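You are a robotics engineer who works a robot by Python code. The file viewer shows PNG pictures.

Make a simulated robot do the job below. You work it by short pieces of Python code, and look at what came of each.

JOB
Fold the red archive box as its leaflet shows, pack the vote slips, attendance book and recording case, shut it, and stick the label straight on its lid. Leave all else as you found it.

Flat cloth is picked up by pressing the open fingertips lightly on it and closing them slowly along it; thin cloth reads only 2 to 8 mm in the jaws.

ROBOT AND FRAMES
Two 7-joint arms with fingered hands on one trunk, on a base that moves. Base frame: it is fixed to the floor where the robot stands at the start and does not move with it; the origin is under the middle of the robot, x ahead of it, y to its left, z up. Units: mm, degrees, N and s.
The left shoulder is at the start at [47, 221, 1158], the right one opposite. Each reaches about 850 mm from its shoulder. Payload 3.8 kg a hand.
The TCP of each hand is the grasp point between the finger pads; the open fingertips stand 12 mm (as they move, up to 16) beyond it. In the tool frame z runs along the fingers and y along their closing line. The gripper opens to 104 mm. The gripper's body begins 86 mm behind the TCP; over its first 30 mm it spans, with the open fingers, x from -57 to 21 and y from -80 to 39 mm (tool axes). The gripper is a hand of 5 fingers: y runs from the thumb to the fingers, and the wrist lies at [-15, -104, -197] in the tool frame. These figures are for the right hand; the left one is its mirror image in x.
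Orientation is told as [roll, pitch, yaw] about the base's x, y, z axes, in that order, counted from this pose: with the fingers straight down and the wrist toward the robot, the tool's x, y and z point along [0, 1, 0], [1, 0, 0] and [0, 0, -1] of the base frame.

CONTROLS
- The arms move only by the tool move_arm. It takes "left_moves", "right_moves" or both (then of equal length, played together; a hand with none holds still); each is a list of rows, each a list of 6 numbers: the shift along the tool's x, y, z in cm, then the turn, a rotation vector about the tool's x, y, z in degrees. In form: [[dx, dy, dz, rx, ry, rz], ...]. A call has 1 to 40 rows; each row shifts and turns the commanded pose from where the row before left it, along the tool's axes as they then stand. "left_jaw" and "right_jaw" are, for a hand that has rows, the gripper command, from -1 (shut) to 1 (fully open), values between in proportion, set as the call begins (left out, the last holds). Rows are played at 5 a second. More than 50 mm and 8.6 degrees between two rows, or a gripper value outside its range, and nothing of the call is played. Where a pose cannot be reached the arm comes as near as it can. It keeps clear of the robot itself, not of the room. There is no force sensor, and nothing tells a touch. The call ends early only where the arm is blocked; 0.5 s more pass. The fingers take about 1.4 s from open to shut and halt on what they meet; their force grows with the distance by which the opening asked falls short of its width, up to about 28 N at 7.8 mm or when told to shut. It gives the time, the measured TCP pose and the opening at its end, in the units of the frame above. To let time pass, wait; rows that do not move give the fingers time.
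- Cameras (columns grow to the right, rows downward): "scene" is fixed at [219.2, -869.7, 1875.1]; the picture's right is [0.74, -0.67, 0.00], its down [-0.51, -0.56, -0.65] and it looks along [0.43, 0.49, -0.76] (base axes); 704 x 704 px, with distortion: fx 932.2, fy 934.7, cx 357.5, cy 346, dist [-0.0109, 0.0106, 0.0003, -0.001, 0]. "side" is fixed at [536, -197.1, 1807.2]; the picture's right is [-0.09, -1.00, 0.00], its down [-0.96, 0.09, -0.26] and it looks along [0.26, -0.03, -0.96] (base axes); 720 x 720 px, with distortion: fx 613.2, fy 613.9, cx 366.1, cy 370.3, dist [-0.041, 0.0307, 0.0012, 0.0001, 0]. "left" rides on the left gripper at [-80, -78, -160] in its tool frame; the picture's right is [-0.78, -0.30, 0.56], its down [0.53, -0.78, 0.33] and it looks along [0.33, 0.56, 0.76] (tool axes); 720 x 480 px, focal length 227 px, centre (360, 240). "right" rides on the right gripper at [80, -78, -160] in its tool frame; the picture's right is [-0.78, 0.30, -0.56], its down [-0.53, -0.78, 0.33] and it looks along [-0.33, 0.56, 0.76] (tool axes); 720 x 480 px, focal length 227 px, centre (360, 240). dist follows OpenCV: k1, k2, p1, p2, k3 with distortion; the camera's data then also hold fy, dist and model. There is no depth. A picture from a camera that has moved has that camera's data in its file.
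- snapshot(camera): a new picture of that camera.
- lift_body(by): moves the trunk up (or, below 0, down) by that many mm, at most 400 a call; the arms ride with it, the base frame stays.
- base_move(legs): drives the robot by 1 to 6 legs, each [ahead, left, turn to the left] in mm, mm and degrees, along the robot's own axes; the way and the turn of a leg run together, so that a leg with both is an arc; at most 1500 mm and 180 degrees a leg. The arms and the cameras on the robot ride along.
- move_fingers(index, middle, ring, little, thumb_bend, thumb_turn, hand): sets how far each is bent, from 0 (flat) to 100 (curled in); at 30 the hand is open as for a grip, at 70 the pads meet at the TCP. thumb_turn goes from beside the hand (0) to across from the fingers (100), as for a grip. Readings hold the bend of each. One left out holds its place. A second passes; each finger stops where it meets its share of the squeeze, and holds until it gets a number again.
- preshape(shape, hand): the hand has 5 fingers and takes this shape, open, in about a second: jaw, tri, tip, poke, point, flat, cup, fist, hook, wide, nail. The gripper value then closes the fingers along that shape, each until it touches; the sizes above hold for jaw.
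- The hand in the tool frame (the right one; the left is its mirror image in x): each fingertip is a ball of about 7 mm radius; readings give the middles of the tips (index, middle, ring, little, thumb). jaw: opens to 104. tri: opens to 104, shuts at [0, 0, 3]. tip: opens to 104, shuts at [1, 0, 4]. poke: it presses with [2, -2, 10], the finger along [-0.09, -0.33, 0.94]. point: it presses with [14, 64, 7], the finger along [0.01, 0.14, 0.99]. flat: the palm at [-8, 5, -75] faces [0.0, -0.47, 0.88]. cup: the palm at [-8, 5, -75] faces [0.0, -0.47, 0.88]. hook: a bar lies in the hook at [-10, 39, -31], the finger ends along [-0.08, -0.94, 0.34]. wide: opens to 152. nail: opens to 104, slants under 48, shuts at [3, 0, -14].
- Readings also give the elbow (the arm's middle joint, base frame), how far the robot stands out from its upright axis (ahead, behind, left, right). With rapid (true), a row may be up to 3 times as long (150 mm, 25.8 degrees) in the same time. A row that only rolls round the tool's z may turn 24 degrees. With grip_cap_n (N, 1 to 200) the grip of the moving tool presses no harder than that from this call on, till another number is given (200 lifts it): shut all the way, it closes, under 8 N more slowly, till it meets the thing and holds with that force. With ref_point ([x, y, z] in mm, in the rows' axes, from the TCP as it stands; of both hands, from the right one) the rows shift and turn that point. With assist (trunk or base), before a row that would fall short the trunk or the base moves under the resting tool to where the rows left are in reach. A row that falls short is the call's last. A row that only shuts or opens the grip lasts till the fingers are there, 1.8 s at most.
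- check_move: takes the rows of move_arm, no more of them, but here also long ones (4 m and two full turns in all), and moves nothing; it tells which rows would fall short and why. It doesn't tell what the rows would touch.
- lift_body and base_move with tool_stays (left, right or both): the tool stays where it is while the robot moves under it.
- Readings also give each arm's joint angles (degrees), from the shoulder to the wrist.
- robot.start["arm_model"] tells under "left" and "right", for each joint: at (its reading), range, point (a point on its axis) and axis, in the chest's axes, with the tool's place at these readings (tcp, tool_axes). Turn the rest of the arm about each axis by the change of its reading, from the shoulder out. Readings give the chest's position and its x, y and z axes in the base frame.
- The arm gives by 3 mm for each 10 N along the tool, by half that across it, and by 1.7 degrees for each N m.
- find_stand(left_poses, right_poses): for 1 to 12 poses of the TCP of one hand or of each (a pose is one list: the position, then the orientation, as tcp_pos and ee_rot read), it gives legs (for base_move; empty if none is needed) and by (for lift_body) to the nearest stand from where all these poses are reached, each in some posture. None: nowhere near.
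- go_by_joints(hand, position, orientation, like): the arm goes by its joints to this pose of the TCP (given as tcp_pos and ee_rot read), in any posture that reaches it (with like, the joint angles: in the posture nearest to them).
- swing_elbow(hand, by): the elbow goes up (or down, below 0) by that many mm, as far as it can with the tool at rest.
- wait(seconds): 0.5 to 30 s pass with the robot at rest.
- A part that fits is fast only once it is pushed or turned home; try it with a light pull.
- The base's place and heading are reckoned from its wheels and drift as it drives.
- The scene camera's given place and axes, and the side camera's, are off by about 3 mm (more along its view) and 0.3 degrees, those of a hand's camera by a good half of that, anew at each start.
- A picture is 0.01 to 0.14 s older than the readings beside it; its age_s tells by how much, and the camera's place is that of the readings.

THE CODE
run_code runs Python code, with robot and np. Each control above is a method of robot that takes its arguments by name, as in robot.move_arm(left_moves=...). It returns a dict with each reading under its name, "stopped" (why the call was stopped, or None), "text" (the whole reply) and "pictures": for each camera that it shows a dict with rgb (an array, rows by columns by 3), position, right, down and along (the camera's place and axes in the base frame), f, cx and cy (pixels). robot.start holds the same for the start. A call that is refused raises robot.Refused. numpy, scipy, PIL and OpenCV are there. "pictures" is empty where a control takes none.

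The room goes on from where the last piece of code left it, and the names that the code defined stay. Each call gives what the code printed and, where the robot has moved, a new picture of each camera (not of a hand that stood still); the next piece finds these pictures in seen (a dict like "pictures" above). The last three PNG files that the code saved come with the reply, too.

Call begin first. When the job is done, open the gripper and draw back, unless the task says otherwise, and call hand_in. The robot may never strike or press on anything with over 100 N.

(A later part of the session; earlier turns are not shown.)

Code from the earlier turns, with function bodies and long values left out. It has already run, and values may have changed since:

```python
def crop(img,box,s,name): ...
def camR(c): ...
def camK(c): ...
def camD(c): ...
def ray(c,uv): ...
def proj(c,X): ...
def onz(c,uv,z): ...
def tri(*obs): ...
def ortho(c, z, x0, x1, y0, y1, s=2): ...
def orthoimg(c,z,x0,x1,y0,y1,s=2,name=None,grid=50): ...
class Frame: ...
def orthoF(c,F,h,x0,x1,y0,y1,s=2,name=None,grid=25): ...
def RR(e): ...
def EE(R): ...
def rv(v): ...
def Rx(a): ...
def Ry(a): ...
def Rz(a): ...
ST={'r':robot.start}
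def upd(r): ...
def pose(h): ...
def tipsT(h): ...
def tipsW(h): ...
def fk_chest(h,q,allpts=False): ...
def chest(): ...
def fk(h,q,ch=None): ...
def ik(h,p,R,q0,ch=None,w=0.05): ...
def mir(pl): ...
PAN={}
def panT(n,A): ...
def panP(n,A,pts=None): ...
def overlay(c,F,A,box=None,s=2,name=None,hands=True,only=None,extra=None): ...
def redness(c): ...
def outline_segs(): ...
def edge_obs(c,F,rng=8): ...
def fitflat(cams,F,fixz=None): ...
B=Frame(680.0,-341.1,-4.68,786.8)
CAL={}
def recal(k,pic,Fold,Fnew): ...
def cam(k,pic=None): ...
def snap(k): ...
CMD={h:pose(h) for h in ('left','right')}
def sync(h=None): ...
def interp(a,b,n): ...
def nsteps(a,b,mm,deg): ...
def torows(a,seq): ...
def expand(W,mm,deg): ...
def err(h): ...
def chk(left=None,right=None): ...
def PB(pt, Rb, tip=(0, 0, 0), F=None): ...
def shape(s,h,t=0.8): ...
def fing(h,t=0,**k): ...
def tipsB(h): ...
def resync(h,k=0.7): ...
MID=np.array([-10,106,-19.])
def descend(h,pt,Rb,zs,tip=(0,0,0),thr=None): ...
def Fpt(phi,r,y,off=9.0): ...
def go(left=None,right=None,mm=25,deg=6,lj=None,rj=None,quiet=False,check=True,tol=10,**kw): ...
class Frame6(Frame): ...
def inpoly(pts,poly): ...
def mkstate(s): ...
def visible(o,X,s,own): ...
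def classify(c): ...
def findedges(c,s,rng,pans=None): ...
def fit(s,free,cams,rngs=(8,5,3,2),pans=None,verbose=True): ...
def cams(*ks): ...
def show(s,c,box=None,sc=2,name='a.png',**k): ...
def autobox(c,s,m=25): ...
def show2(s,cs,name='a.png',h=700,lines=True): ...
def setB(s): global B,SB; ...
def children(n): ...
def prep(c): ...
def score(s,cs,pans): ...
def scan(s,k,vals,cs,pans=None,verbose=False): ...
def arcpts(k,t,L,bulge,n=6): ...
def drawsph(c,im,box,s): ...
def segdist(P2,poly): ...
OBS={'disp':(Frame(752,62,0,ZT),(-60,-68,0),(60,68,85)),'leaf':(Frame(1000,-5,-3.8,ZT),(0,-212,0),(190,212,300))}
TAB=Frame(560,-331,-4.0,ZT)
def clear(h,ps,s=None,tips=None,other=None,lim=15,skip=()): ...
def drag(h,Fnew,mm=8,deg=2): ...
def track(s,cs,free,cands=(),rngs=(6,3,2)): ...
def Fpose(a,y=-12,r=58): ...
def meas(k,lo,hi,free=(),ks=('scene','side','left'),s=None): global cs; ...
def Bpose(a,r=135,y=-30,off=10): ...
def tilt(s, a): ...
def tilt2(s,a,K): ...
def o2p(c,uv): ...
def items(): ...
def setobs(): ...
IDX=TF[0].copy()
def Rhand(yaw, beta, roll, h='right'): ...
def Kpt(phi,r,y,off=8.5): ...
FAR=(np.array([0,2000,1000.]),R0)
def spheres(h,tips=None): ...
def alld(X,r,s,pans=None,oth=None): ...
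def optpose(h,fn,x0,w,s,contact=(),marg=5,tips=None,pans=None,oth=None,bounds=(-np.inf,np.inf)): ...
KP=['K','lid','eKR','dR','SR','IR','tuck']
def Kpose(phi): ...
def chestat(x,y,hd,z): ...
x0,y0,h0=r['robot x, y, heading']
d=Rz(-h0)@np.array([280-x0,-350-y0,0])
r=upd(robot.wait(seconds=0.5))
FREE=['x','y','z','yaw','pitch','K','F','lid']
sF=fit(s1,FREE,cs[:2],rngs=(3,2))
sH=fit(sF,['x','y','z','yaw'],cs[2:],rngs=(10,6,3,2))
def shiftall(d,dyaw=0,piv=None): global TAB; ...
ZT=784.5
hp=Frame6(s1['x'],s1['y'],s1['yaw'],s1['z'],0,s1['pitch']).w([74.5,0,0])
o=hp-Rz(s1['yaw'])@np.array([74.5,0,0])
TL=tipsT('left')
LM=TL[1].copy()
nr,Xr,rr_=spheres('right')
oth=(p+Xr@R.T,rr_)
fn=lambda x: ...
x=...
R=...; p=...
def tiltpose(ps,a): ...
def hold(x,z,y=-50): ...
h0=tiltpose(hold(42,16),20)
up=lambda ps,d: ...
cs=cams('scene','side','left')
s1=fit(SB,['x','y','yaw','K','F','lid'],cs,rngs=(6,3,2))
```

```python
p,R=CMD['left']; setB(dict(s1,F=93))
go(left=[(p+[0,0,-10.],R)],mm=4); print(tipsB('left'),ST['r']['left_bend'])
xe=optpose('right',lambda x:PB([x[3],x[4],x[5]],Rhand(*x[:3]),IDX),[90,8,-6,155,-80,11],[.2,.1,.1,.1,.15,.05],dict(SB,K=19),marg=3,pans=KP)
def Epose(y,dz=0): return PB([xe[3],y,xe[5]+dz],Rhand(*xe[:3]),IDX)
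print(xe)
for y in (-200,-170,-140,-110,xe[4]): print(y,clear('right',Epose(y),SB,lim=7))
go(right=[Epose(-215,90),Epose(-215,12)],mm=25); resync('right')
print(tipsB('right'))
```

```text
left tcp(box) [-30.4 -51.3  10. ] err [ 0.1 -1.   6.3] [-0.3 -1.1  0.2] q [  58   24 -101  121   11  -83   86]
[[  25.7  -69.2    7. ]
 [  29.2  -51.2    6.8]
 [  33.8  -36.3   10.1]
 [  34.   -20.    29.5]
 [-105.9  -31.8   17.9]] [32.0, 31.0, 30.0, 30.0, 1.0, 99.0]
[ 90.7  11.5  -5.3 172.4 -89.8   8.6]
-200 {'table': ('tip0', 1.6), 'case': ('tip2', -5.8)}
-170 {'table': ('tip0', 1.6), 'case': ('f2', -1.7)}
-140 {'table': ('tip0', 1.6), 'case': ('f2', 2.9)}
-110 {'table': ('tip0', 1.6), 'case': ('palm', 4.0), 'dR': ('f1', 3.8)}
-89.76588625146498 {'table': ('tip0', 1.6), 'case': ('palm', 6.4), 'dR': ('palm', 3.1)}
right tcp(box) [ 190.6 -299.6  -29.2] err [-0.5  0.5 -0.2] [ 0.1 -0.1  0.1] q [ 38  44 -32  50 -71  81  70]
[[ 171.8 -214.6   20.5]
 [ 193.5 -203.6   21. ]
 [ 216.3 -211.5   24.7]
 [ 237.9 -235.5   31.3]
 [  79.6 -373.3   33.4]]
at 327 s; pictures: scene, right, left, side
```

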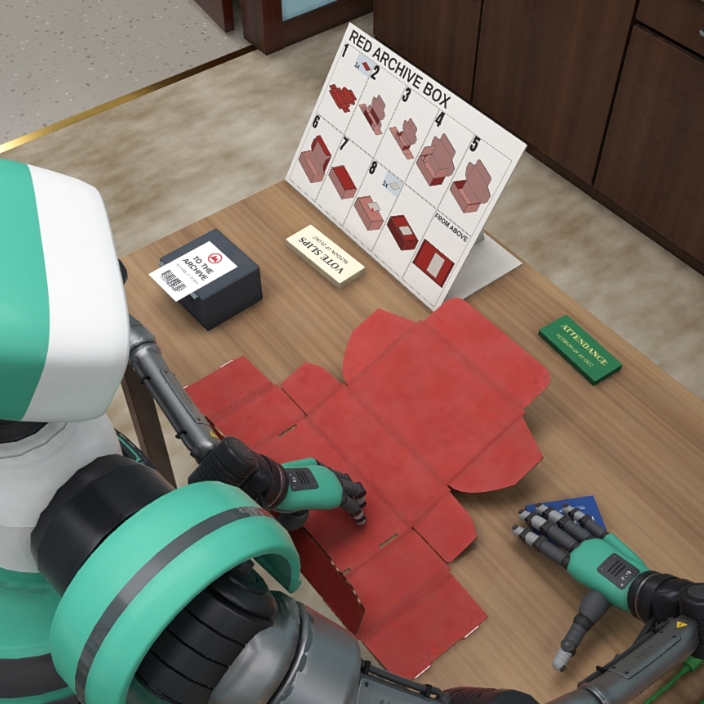

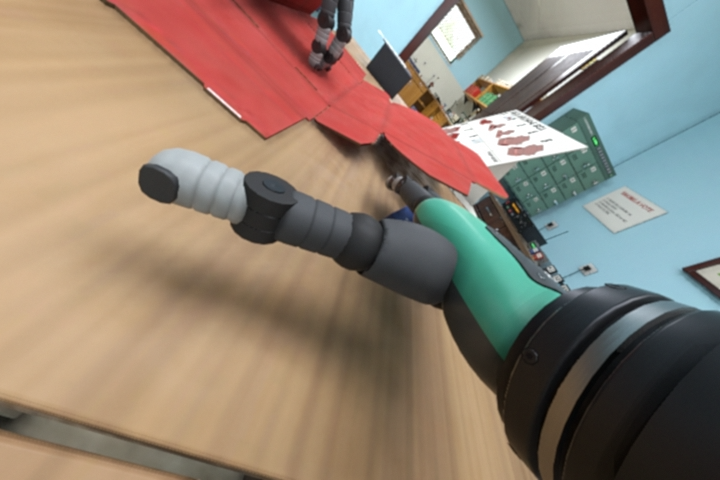

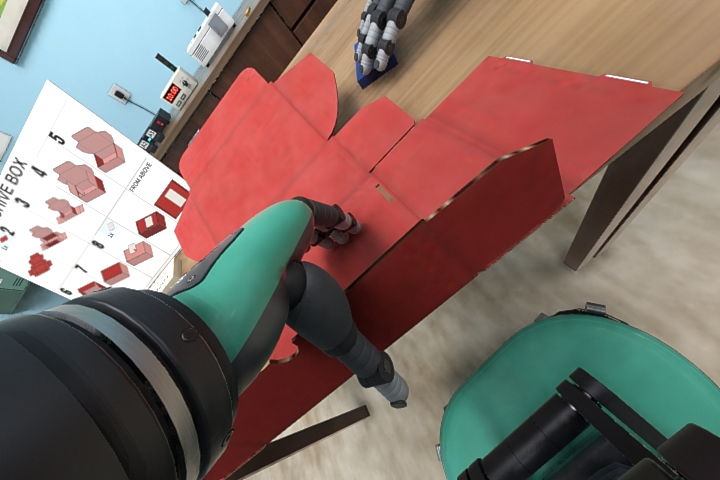

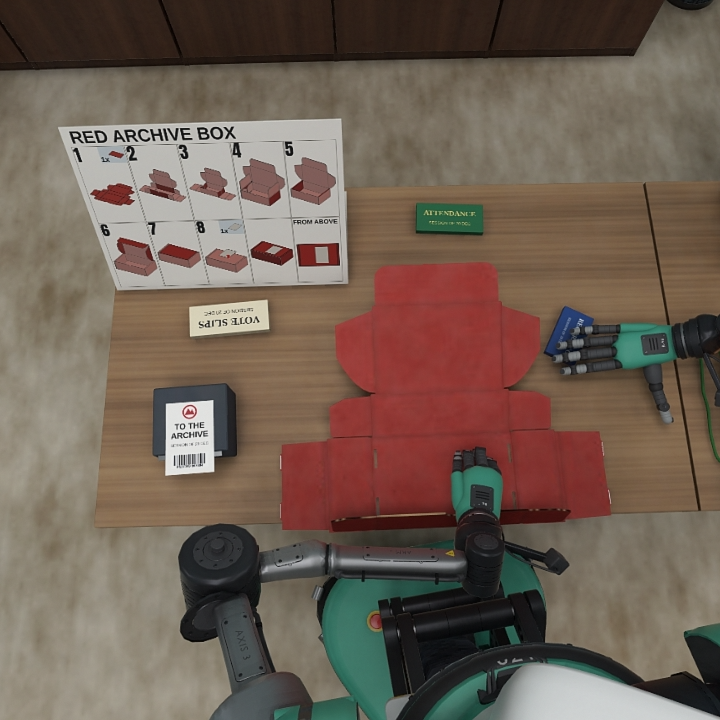

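```python
KX={28:np.array([94,5,-6,92,-88]),38:np.array([97,2,-4,78,-80]),50:np.array([98,2,5,66,-72]),70:np.array([100,11,15,62,-65]),90:np.array([98,20,25,62,-60]),110:np.array([96,25,30,62,-60]),125:np.array([95,28,30,62,-60])}
for a in (28,38,50,60,70): print(a,clear('right',Kpose(a),dict(SB,K=a),lim=5))
go(right=[Epose(-175,11),Epose(-140,5),Epose(-100,2)],mm=12)
go(right=[Kpose(a) for a in (28,33,38,44,50,57,63,70)],mm=6,deg=4)
print(err('left'),tipsT('right')[:2])
s1=meas('K',40,90,free=('lid','dR','eKR'),ks=('scene','side','left','right'))
```

```text
28 {'lid': ('f0', -0.2), 'dR': ('f0', -3.4)}
38 {'K': ('tip0', 2.7), 'lid': ('f0', 1.1), 'dR': ('f0', 1.4)}
50 {'K': ('tip0', 1.3), 'lid': ('f0', 3.0), 'eKR': ('f0', 3.0), 'dR': ('f0', 4.7)}
60 {'K': ('tip0', 1.2), 'lid': ('f0', 2.8), 'eKR': ('f0', 3.1), 'dR': ('f0', 3.7)}
70 {'K': ('tip0', 1.0), 'lid': ('f0', 3.2), 'eKR': ('f0', 4.6), 'dR': ('f0', 3.8)}
right tcp(box) [ 190.3 -184.6  -38.4] err [-0.8  0.5  0.6] [0.1 0.  0.2] q [ 36  39 -36  62 -75  69  82]
right tcp(box) [ 112.4 -150.4    1.2] err [ 0.2 -0.4 -0.8] [-0.3  0.6 -0.6] q [ 36  42 -40  74 -73  80 104]
(array([ 0.5, -1.1,  6. ]), array([-0.4, -1.2,  0.2])) [[ 13.9  91.  -19. ]
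 [-11.8 107.4 -20.4]]
K [(68, 341), (70, 205), (66, 137), (72, 67), (64, 50)]
{'x': 624.7, 'y': -338.5, 'yaw': -2.9, 'K': 68.4, 'lid': -1.2, 'dR': -1.0, 'eKR': -0.4} med 0.49 n 865
at 335 s; pictures: scene, right, side
```

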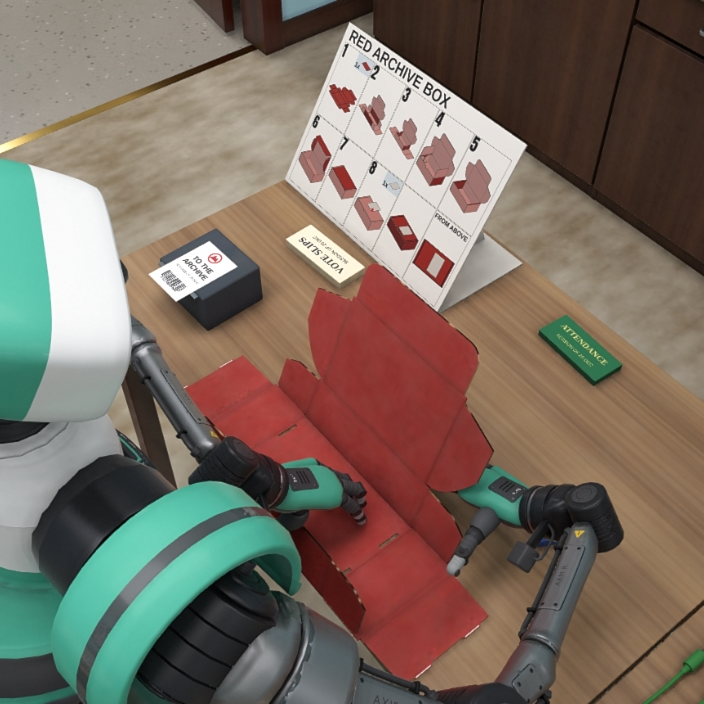

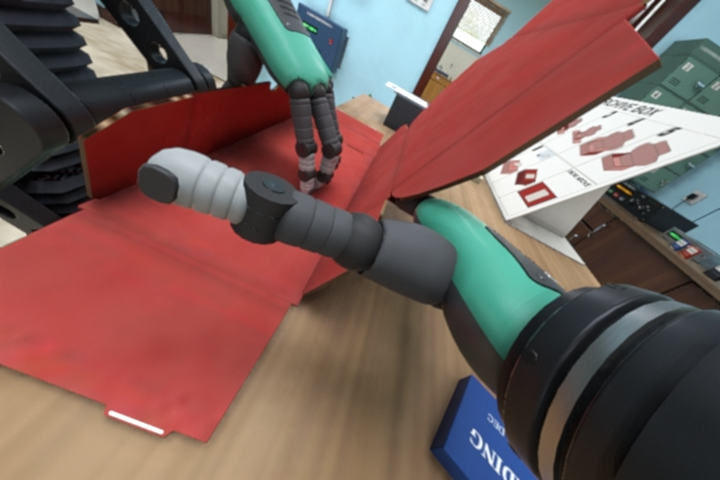

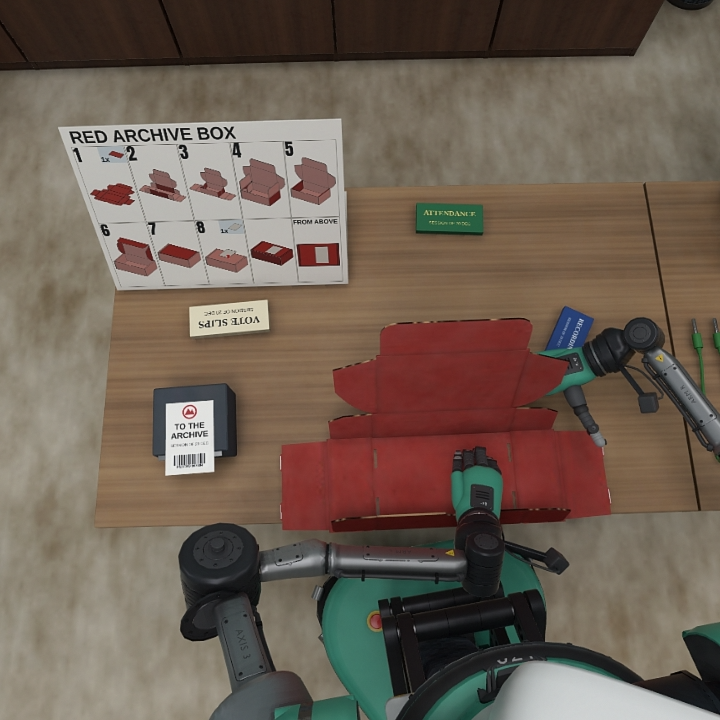

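```python
for a in (110,115,120,124): print(a,clear('left',pose('left'),dict(SB,K=a),other=Kpose(a),lim=12,skip=('table','base')))
go(right=[Kpose(a) for a in range(76,115,6)],mm=6,deg=4)
print(err('left'),tipsT('right')[:2])
s1=meas('K',90,130,free=('lid','dR','eKR'),ks=('scene','side','left','right'))
```

```text
110 {'F': ('f4', 1.3), 'K': ('f1', 11.8), 'hand:tip0': ('f1', 10.4)}
115 {'F': ('f4', 1.3), 'K': ('f1', 6.3), 'lid': ('f1', 8.4), 'hand:tip0': ('f1', 5.7)}
120 {'F': ('f4', 1.3), 'K': ('f1', 0.7), 'lid': ('f1', 2.6), 'hand:tip0': ('f1', 1.4)}
124 {'F': ('f4', 1.3), 'K': ('f1', -3.9), 'lid': ('f1', -3.1), 'tuck': ('wrist', 8.3), 'hand:tip0': ('f1', -1.3)}
right tcp(box) [  46.7 -155.1   36.4] err [1.4 0.7 2.7] [ 0.2  0.2 -0.2] q [ 33  53 -44  96 -79  76 137]
(array([ 0.5, -1. ,  6. ]), array([-0.4, -1.2,  0.2])) [[  4.5  93.4 -21.7]
 [-10.8 106.4 -18.3]]
K [(112, 215), (114, 77), (116, 33), (118, 18), (120, -24)]
{'x': 625.9, 'y': -338.8, 'yaw': -3.0, 'K': 108.9, 'lid': 3.5, 'dR': 1.9, 'eKR': -0.3} med 0.76 n 768
at 339 s; pictures: scene, right, side
```

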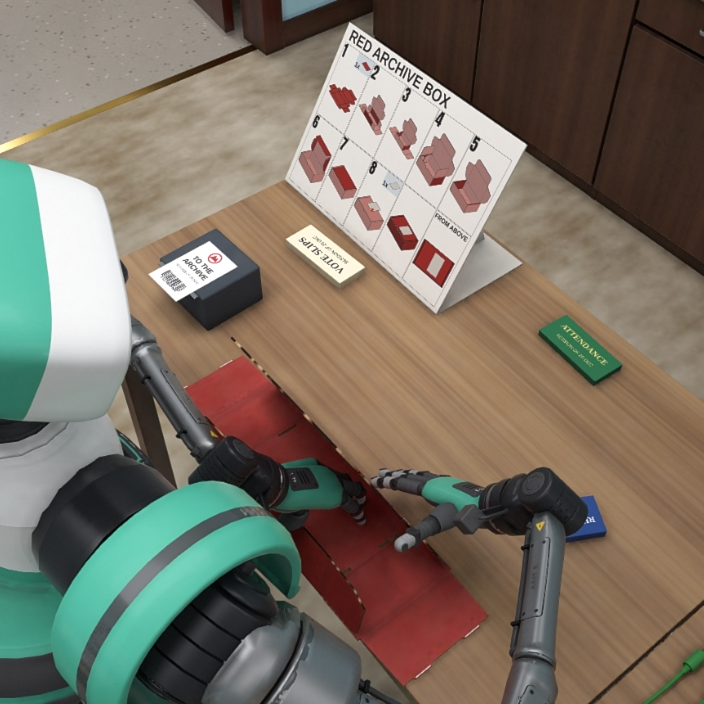

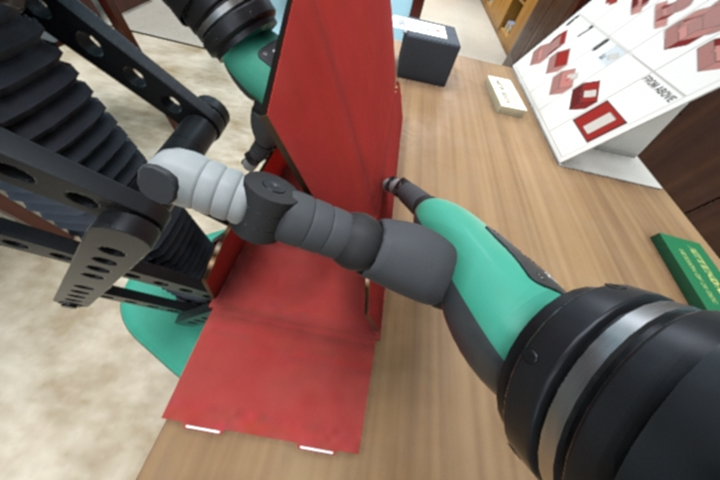

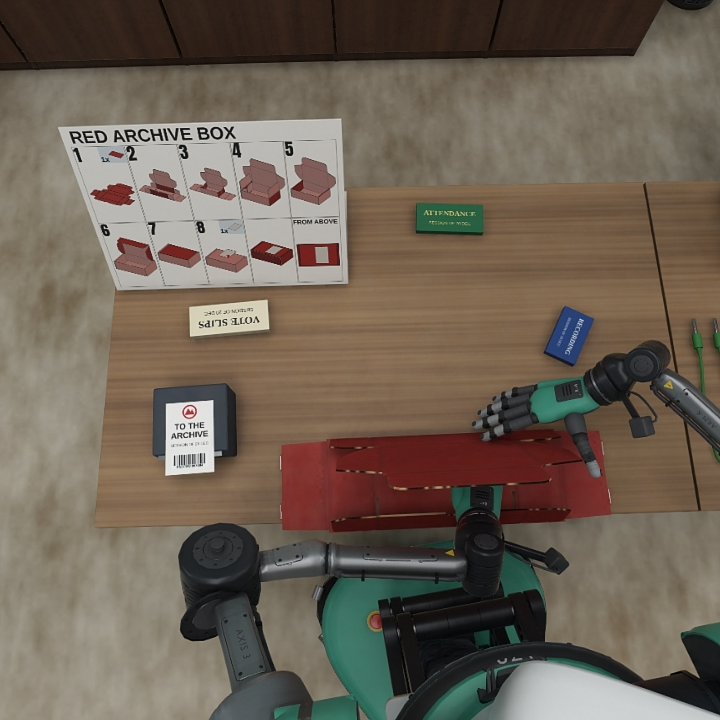

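```python
upd(robot.wait(seconds=30))
go(right=[Kpose(a) for a in range(106,60,-7)],mm=8,deg=4)
s2=meas('K',60,110,free=('lid','dR','eKR'),ks=('scene','side','left','right'))
```

```text
right tcp(box) [ 120.  -149.2   -3.7] err [-0.6 -0.   0.8] [-0.2  0.2  0. ] q [ 35  41 -40  71 -71  79  99]
K [(90, 197), (100, 149), (98, 123), (94, 105), (96, 97)]
{'x': 624.8, 'y': -338.7, 'yaw': -2.9, 'K': 89.0, 'lid': -0.6, 'dR': 1.6, 'eKR': -0.2} med 0.51 n 761
at 373 s; pictures: scene, right, left, side
```

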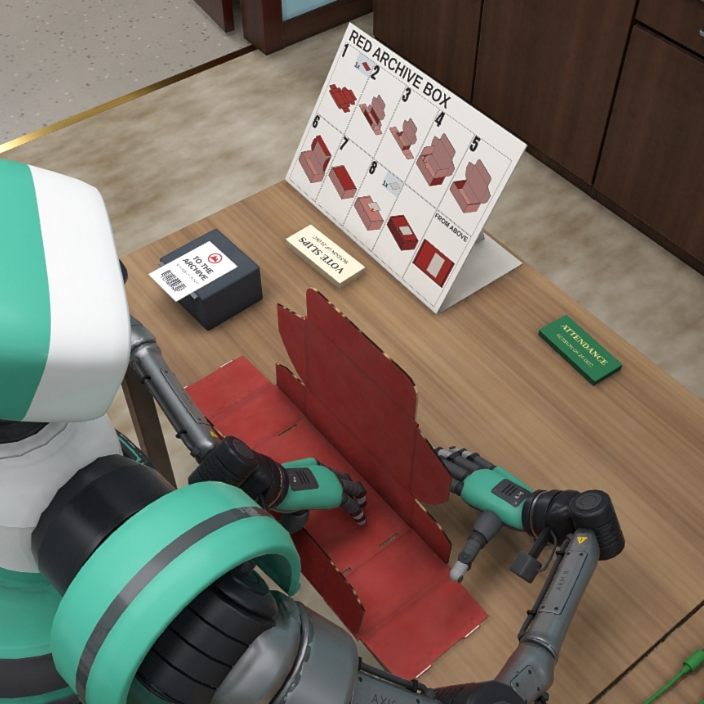

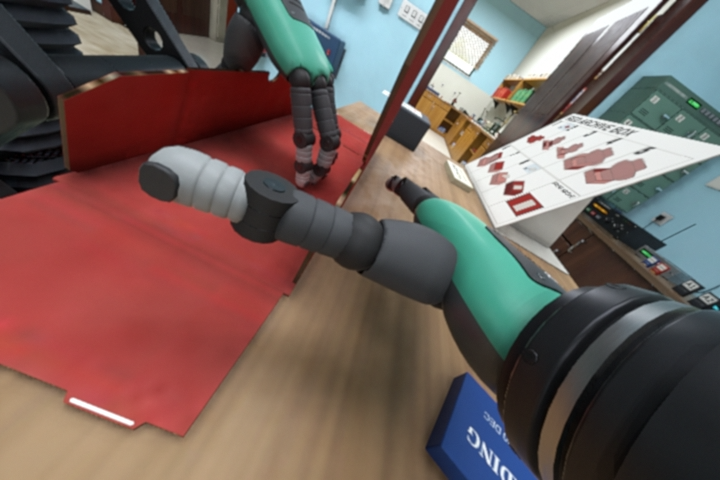

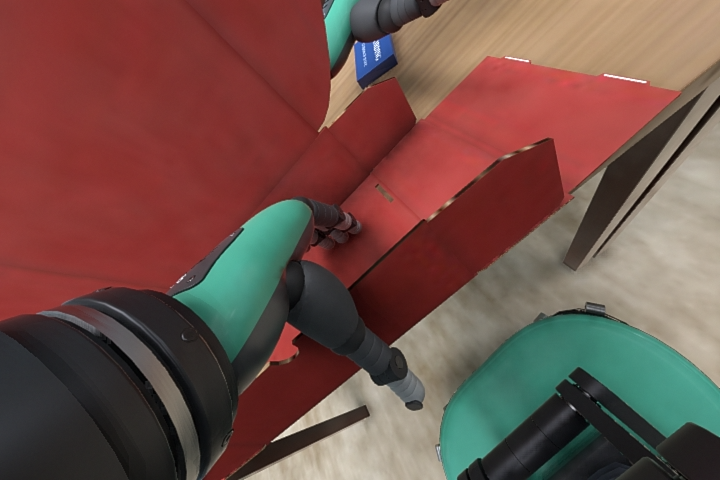

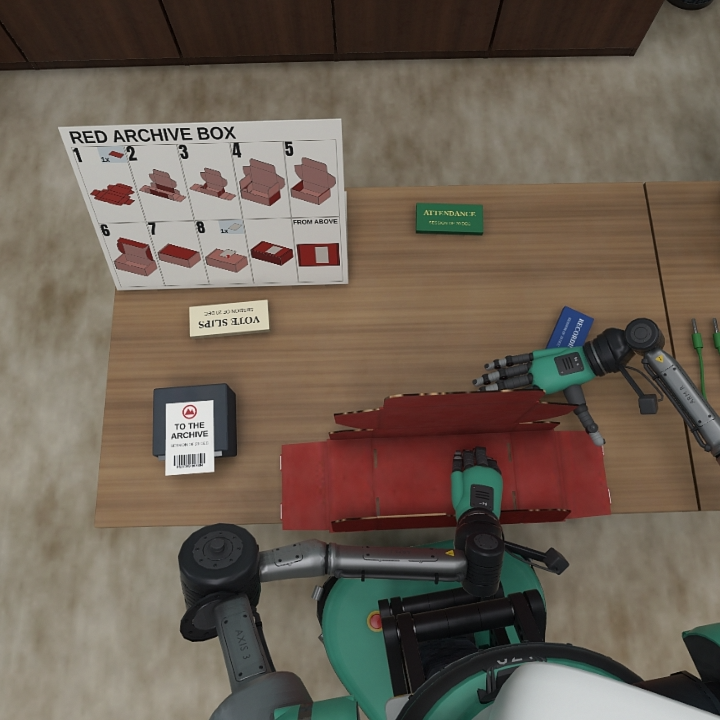

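```python
setB(dict(s2,lid=0,dR=0,eKR=0))
go(right=PB([125,-230,110],Rhand(95,25,10),IDX),mm=25); resync('right')
fing('right',t=1.0,index=0,middle=100,ring=100,little=100,thumb_bend=99,thumb_turn=87)
TS=tipsT('right'); print(TS)
p,R=CMD['left']
go(left=[(p+[0,0,14.],R)],mm=6); resync('left')
p,R=CMD['left']
go(left=[(p+[-5,0,95.],R),PB([-25,30,110],Rz(-60)),PB([-14,30,105],Rz(-85))],mm=25)
shape('jaw','left',0.3)
print(clear('left',PB([-14,30,10],Rz(-85)),SB,lim=25))
go(left=PB([-14,30,25],Rz(-85)),mm=20); resync('left')
descend('left',[-14,30],Rz(-85),[13,4])
cs=cams()
s1=fit(SB,['x','y','yaw','K','F','lid'],cs,rngs=(5,3,2))
```

```text
right tcp(box) [ 130.9 -326.3   79.6] err [-2.  -1.1  0.1] [0.2 0.  0.1] q [ 36  62 -33  79 -72  87 102]
[[ 11.4  96.  -23.6]
 [-10.2  -4.6  -6.7]
 [-25.2  -7.9 -11.8]
 [-44.4  -3.1 -21.9]
 [ 31.   37.2 -37.6]]
left tcp(box) [-30.1 -51.1  18.4] err [ 0.6 -1.4  0.7] [-0.3 -0.  -0. ] q [ 59  24 -99 122  14 -84  84]
left tcp(box) [-14.6  29.5 107. ] err [-0.6 -0.5  2. ] [ 0.  -0.2 -0.3] q [ 80  50 -94 124  87 -48 -24]
Traceback (most recent call last):
  File "code48", line 10, in <module>
    shape('jaw','left',0.3)
    ~~~~~^^^^^^^^^^^^^^^^^^
  File "code12", line 67, in shape
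    upd(robot.preshape(shape=s,hand=h)); r=upd(robot.wait(seconds=t)); return r
                                               ~~~~~~~~~~^^^^^^^^^^^
Refused: 0.3 is not a number from 0.5 to 30
at 384 s; pictures: scene, right, left, side
```

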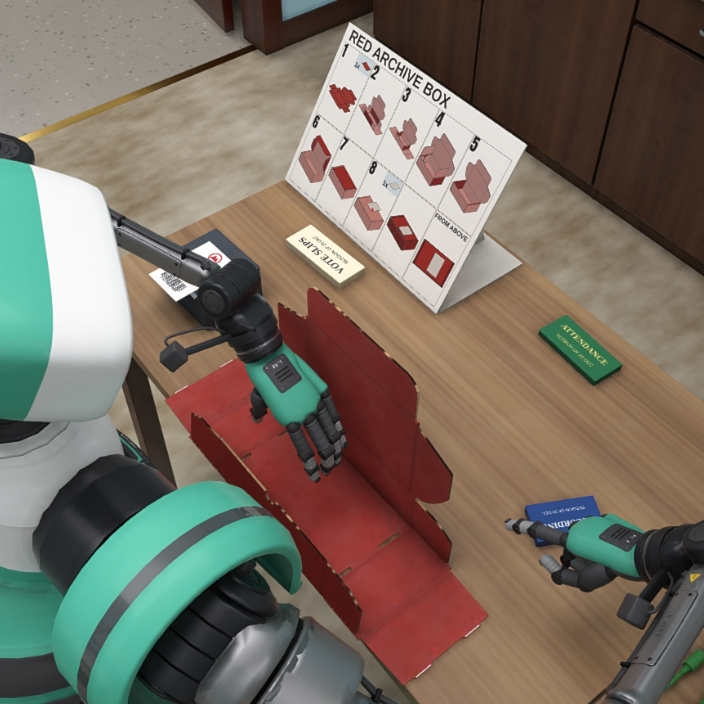

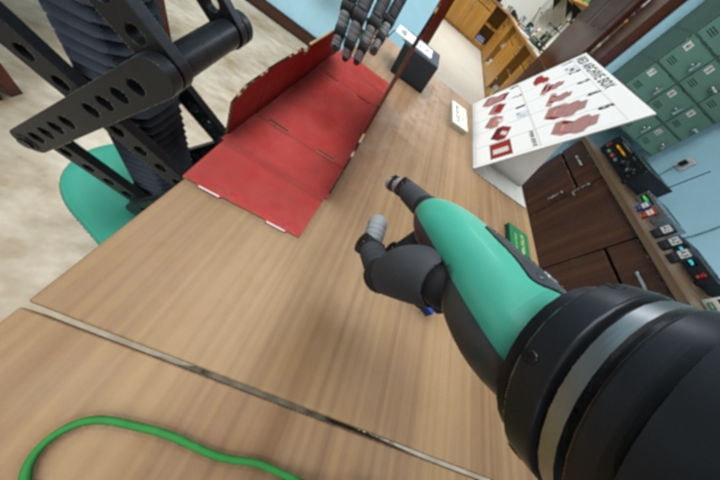

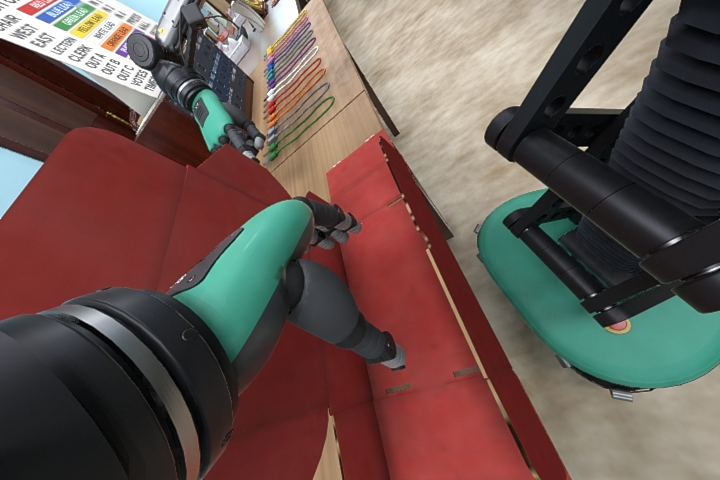

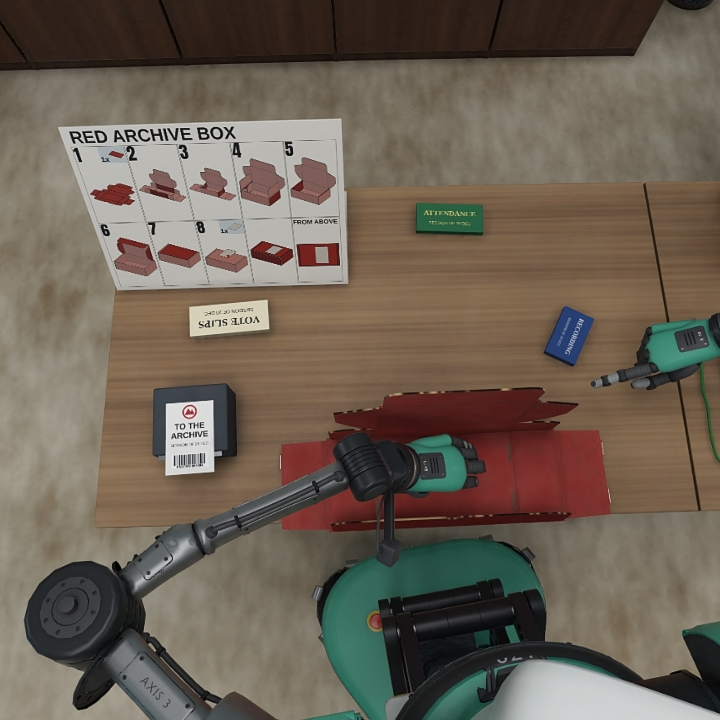

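```python
shape('point','right',1.0); fing('right',t=0.5,index=0); TS=tipsT('right'); print(TS,ST['r']['right_bend'])
print(clear('left',PB([-14,30,10],Rz(-85)),SB,lim=25))
go(left=PB([-14,30,25],Rz(-85)),mm=20); resync('left')
descend('left',[-14,30],Rz(-85),[13,4])
cs=cams()
s1=fit(SB,['x','y','yaw','K','F','lid'],cs,rngs=(5,3,2))
show2(s1,[cs[2],cs[3]],h=600)
```

```text
[[ 11.7  96.2 -23.3]
 [-11.1  -6.9 -56.9]
 [-25.3  -9.6 -61.8]
 [-36.8  -9.7 -67. ]
 [ 18.5  30.9 -28.2]] [0.0, 100.0, 100.0, 100.0, 99.0, 87.0]
{'table': ('tip1', -1.0), 'base': ('tip1', -1.8), 'SL': ('tip4', 21.1)}
left tcp(box) [-15.6  30.8  25.4] err [-1.6  0.8  0.4] [ 0.  -0.2 -0.3] q [ 72  47 -98 116  80 -41 -28]
13 [ 1.7 -0.5  1.9] [11.7 10.9 14.9 34.4 13.1]
4 [ 0.9 -1.1  4.5] [ 6.1  6.8  9.5 29.1  5.9]
{'x': 624.9, 'y': -338.1, 'yaw': -2.9, 'K': 88.1, 'F': 94.6, 'lid': 0.1} med 0.77 n 952
at 391 s; pictures: scene, right, left, side, a.png
```

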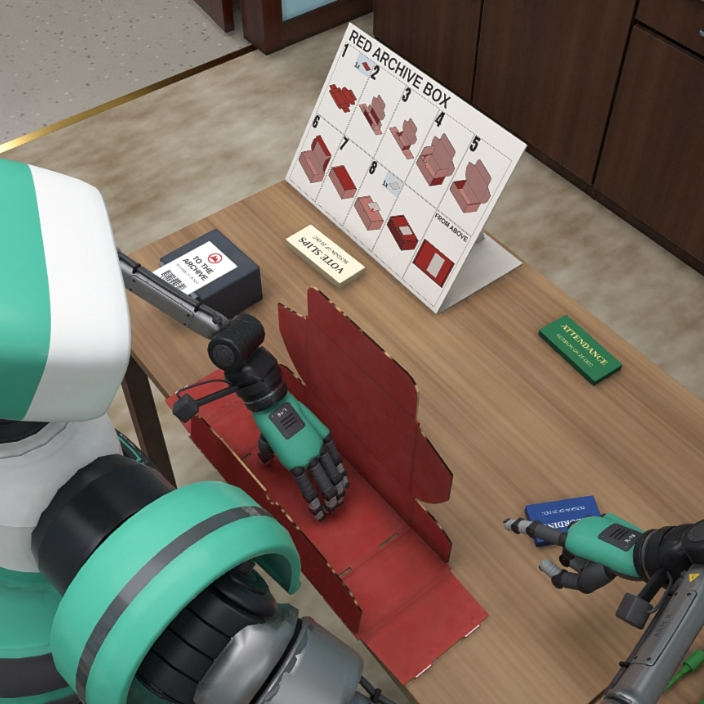

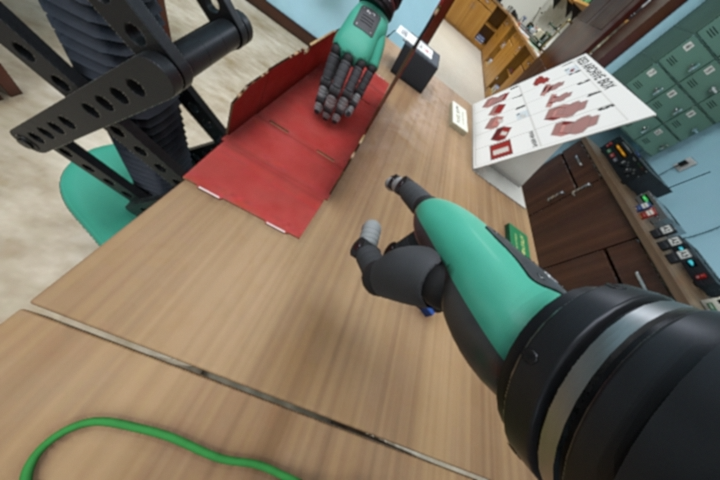

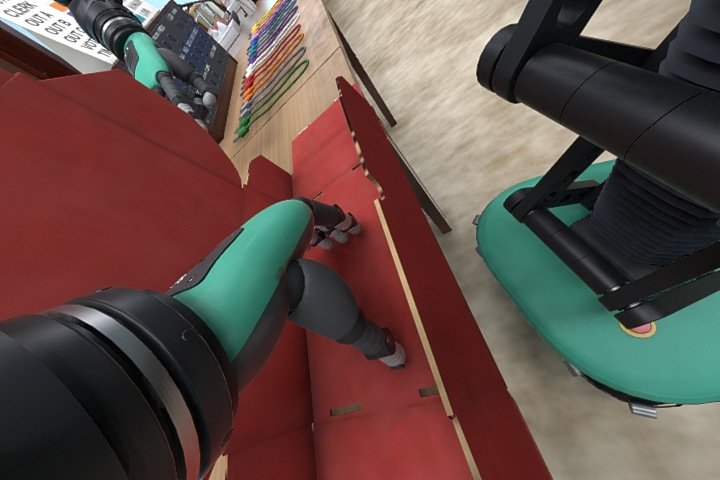

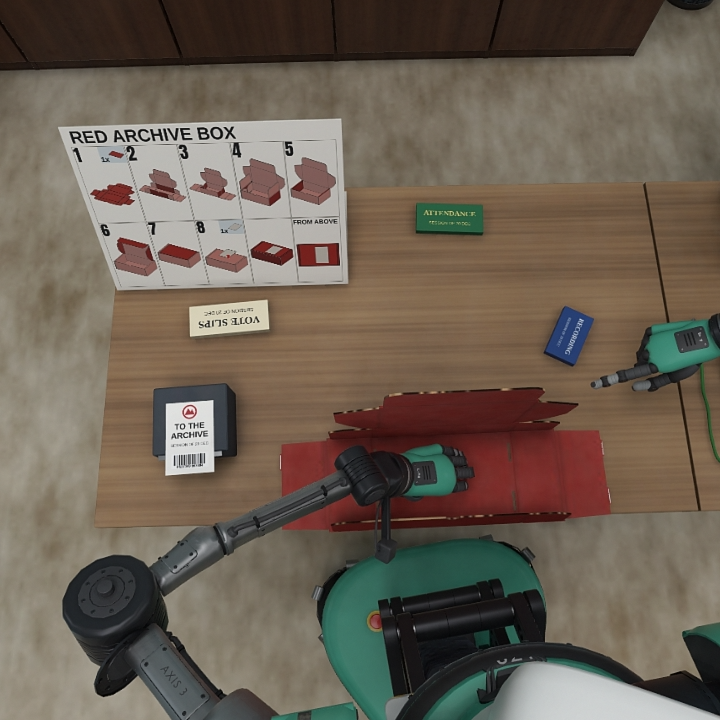

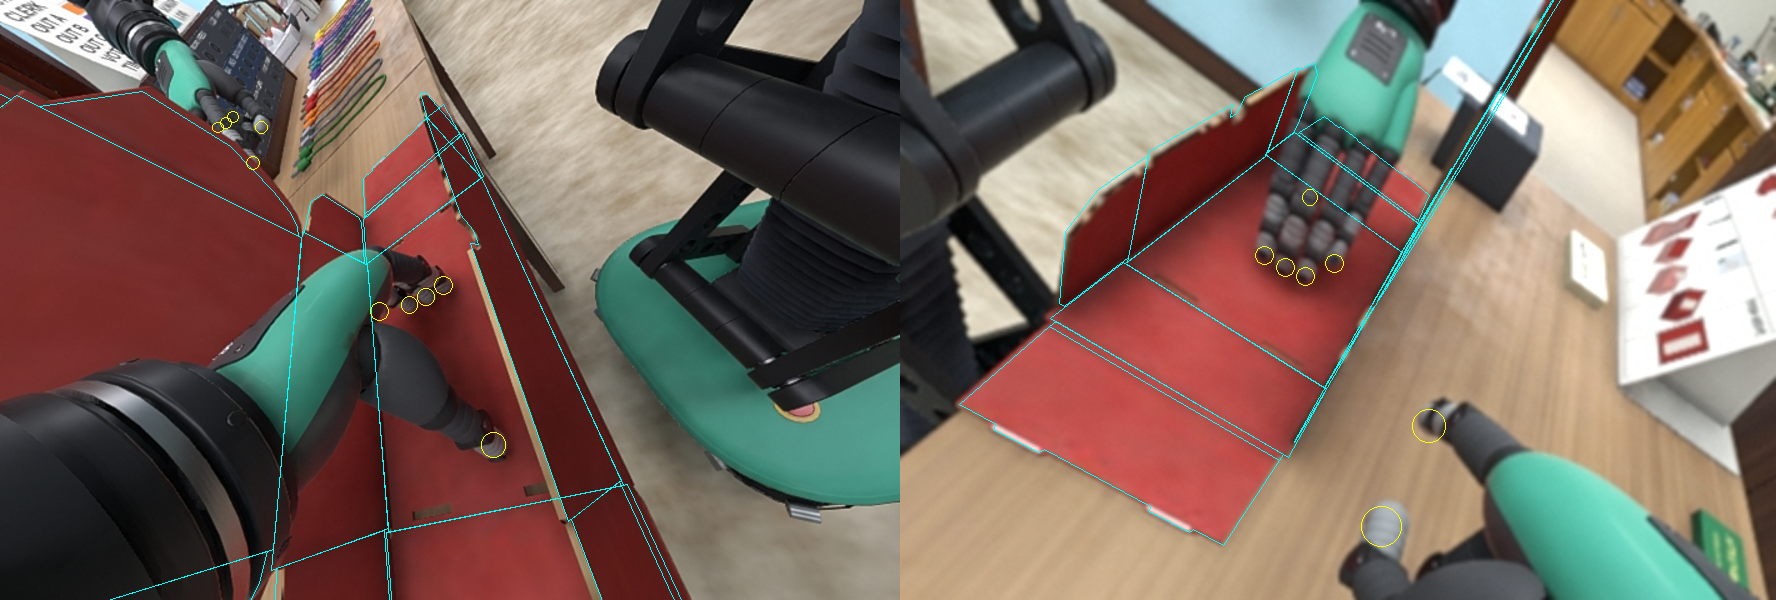

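```python
setB(s1); IDX=TS[0].copy()
def Fin(phi,r=56,y=-85): return PB(Fpt(phi,r,y,-8.5),Rhand(98,40,10),IDX)
for a in (105,94,70): print(a,clear('right',Fin(a),dict(SB,F=min(a,94)),lim=10))
go(right=[PB([40,-220,120],Rhand(95,35,10),IDX),PB([-45,-130,100],Rhand(98,40,10),IDX),Fin(106)],mm=22); resync('right')
go(right=[Fin(a) for a in (94,86,78,72)],mm=5)
print(tipsB('right')[0]); sa=meas('F',60,100,ks=('scene','side','left','right'))
upd(robot.wait(seconds=6))
go(right=[Fin(a) for a in (84,94,106)],mm=8)
s1=meas('F',70,110,ks=('scene','side','left','right'),free=('K',))
```

```text
105 {'eFR': ('tip4', 7.2)}
94 {'F': ('f0', 0.7), 'eFR': ('tip4', -0.7)}
70 {'F': ('tip0', 0.4), 'eFR': ('tip4', 5.5)}
right tcp(box) [ -37.  -183.    47.1] err [-0.1  0.6  0.2] [-0.1  0.4 -0.2] q [ 21  69 -41 128 -99  70 143]
right tcp(box) [ -69.5 -183.4   52.3] err [0.3 0.2 1. ] [-0.1 -0.  -0.1] q [  17   75  -41  135 -101   65  146]
[-83.2 -84.8  55.7]
F [(78, 131), (80, 117), (76, 104), (82, 76), (92, 50)]
{'x': 625.1, 'y': -337.3, 'yaw': -3.1, 'F': 75.5} med 0.75 n 682
right tcp(box) [ -36.1 -183.7   47.4] err [ 0.8 -0.1  0.5] [-0.2  0.1 -0. ] q [  21   69  -41  128 -100   70  143]
F [(84, 181), (86, 163), (82, 153), (88, 139), (90, 111)]
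{'x': 625.6, 'y': -336.9, 'yaw': -3.0, 'F': 82.7, 'K': 88.2} med 0.9 n 818
at 405 s; pictures: scene, right, side
```

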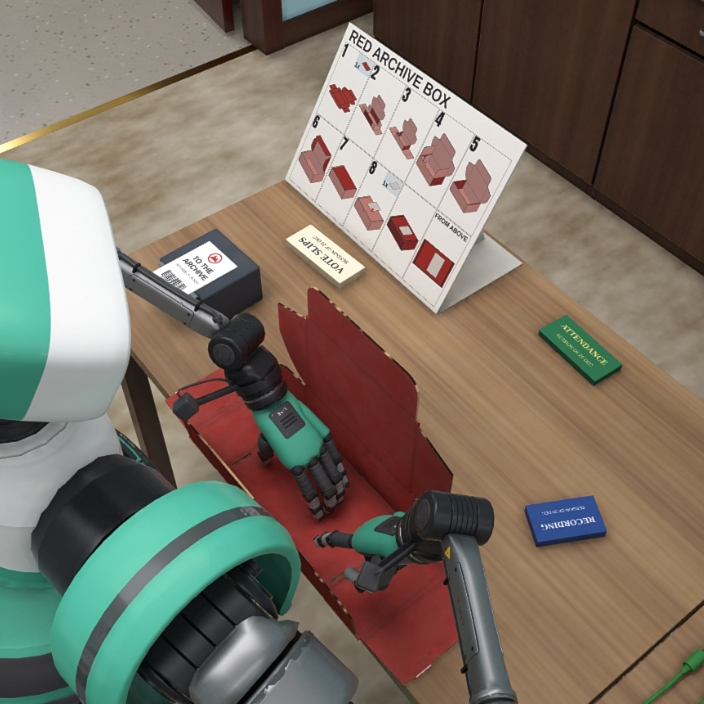

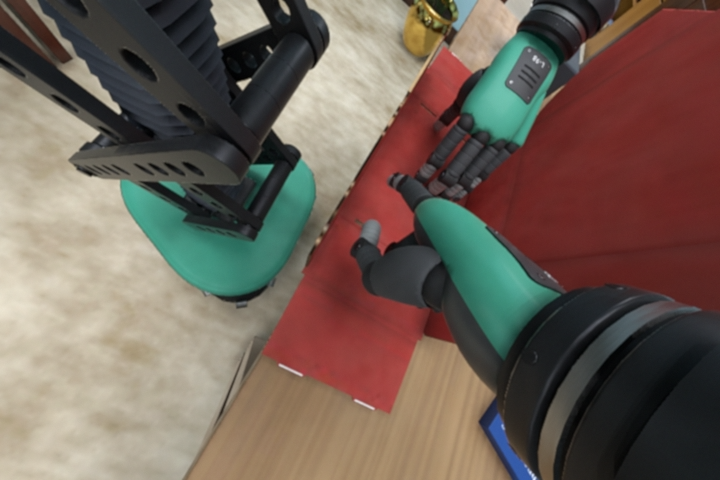

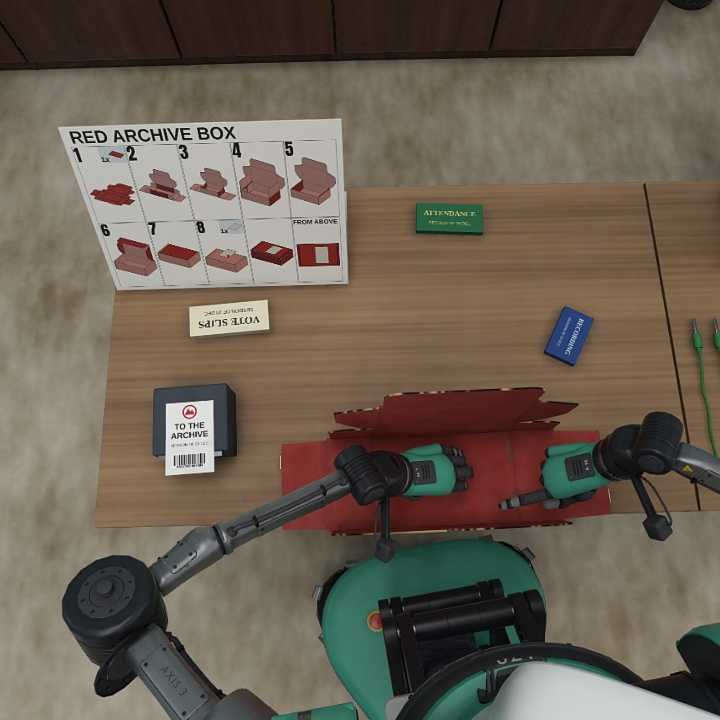

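```python
setB(s1)
def Fout(phi,r=56,y=-45): return PB(Fpt(phi,r,y,8.5),Rhand(58,35,0),IDX)
for a in (65,83,105): print(a,clear('right',Fout(a),dict(SB,F=max(a,83)),lim=10))
go(left=up(CMD['left'],-2),quiet=True)
go(right=[PB([-60,-110,115],Rhand(90,38,10),IDX),PB([-105,-70,105],Rhand(60,35,0),IDX),Fout(66)],mm=22); resync('right')
go(right=[Fout(a) for a in (80,88,96,104)],mm=6)
print(tipsB('right')[0])
go(right=[Fout(a) for a in (90,78,66)],mm=8)
s1=meas('F',70,110,ks=('scene','side','left','right'),free=('K',))
```

```text
65 {'eFR': ('f3', 8.1)}
83 {'F': ('tip0', -0.3), 'eFR': ('f2', 1.7)}
105 {'F': ('tip0', 0.4), 'eFR': ('f2', 7.8)}
right hand would fall short: row 6, 7, 8, 9 (row 6: joint 4 at its end (1 is at the shoulder); short by 22.0 mm and 5.0 degrees; the last pose is in reach with the trunk moved by 50.0 mm; with assist the robot looks for a place from which the rows are in reach)
right fingertips at the last pose, as now bent (base frame): [[518.0, -376.0, 833.0], [480.0, -469.0, 877.0], [492.0, -479.0, 883.0], [501.0, -486.0, 888.0], [477.0, -425.0, 844.0]]
Traceback (most recent call last):
  File "code51", line 6, in <module>
    go(right=[PB([-60,-110,115],Rhand(90,38,10),IDX),PB([-105,-70,105],Rhand(60,35,0),IDX),Fout(66)],mm=22); resync('right')
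    ~~^^^^^^^^^^^^^^^^^^^^^^^^^^^^^^^^^^^^^^^^^^^^^^^^^^^^^^^^^^^^^^^^^^^^^^^^^^^^^^^^^^^^^^^^^^^^^^^^^^^^^
  File "code17", line 12, in go
    if not t.startswith('every row is in reach'): print(t[:900]); raise RuntimeError('not in reach')
                                                                  ^^^^^^^^^^^^^^^^^^^^^^^^^^^^^^^^^^
RuntimeError: not in reach
at 406 s; pictures: scene, side
```

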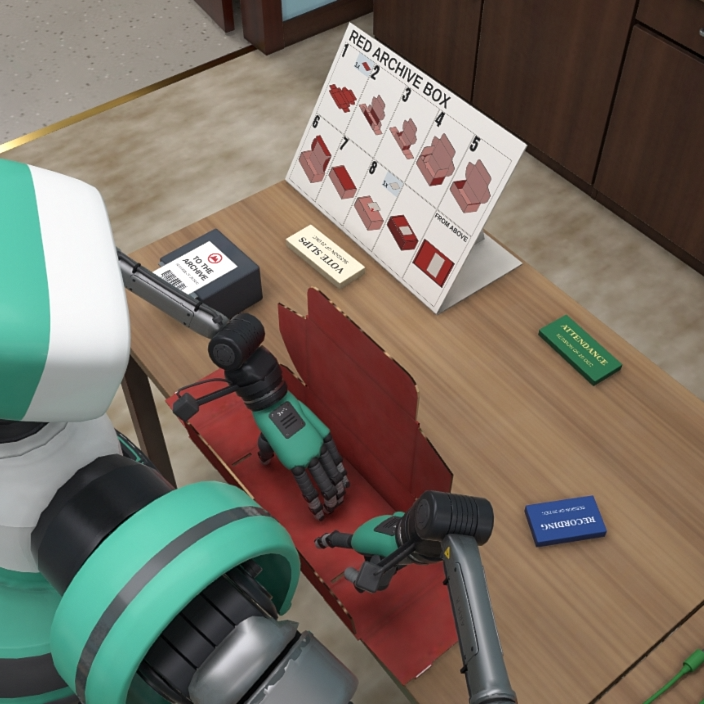

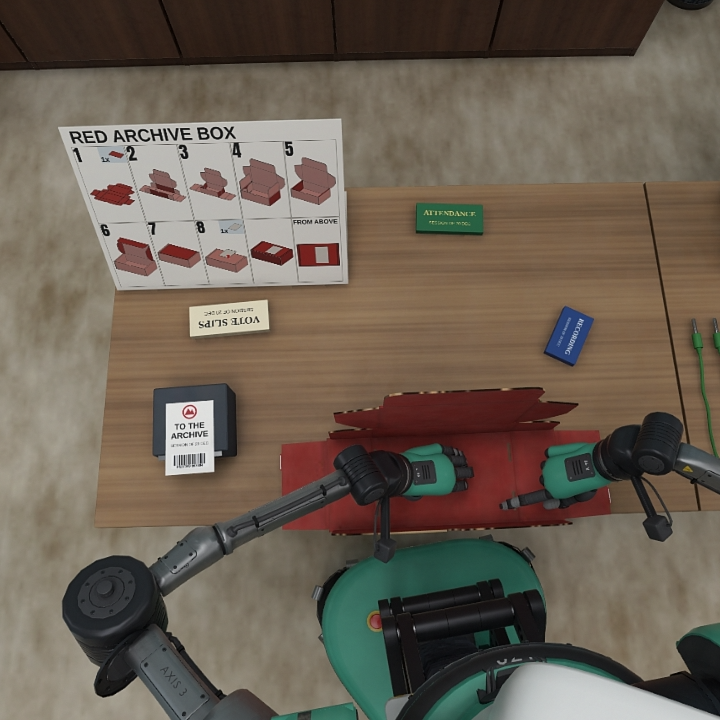

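```python
go(left=PB([-14,30,25],Rz(-85)),mm=8)
r=upd(robot.lift_body(by=70,tool_stays='both')); r=upd(robot.wait(seconds=0.5)); print(r['chest position'],err('left'),err('right')); sync()
descend('left',[-14,30],Rz(-85),[13,3])
def Fout(phi,r=56,y=-45): return PB(Fpt(phi,r,y,8.5),Rhand(55,22,0),IDX)
for a in (65,83,105): print(a,clear('right',Fout(a),dict(SB,F=max(a,83)),lim=10))
go(right=[PB([-60,-110,125],Rhand(90,30,10),IDX),PB([-108,-70,115],Rhand(60,22,0),IDX),Fout(66)],mm=22); resync('right')
go(right=[Fout(a) for a in (80,88,96,104)],mm=6)
print(tipsB('right')[0])
go(right=[Fout(a) for a in (90,78,66)],mm=8)
s1=meas('F',70,110,ks=('scene','side','left','right'),free=('K',))
```

```text
left tcp(box) [-13.2  29.9  26.7] err [ 0.8 -0.1  1.7] [-0.   0.1  0.3] q [ 72  47 -99 116  81 -40 -28]
[263.4, -352.2, 1271.4] (array([0.4, 0.3, 0.4]), array([-0. ,  0.1,  0.4])) (array([1. , 0.8, 1. ]), array([-0.2,  0.1, -0. ]))
13 [ 1.2  0.3 -1. ] [ 8.6  7.7 11.7 31.2 10.4]
3 [ 1.5 -0.6  5.8] [ 6.7  6.3 10.1 29.6  5.9]
65 {'eFR': ('f3', 9.6)}
83 {'F': ('tip0', 0.9), 'eFR': ('f3', -4.3)}
105 {'F': ('tip0', 1.1), 'eFR': ('f3', 1.1)}
right hand would fall short: row 8 (row 8: joint 4 at its end (1 is at the shoulder); short by 17.0 mm and 5.0 degrees; another posture of the arm reaches the last pose; with assist the robot looks for a place from which the rows are in reach)
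right fingertips at the last pose, as now bent (base frame): [[517.0, -377.0, 832.0], [470.0, -474.0, 853.0], [480.0, -485.0, 858.0], [489.0, -494.0, 863.0], [473.0, -425.0, 828.0]]
Traceback (most recent call last):
  File "code52", line 7, in <module>
    go(right=[PB([-60,-110,125],Rhand(90,30,10),IDX),PB([-108,-70,115],Rhand(60,22,0),IDX),Fout(66)],mm=22); resync('right')
    ~~^^^^^^^^^^^^^^^^^^^^^^^^^^^^^^^^^^^^^^^^^^^^^^^^^^^^^^^^^^^^^^^^^^^^^^^^^^^^^^^^^^^^^^^^^^^^^^^^^^^^^
  File "code17", line 12, in go
    if not t.startswith('every row is in reach'): print(t[:900]); raise RuntimeError('not in reach')
                                                                  ^^^^^^^^^^^^^^^^^^^^^^^^^^^^^^^^^^
RuntimeError: not in reach
at 412 s; pictures: scene, side
```

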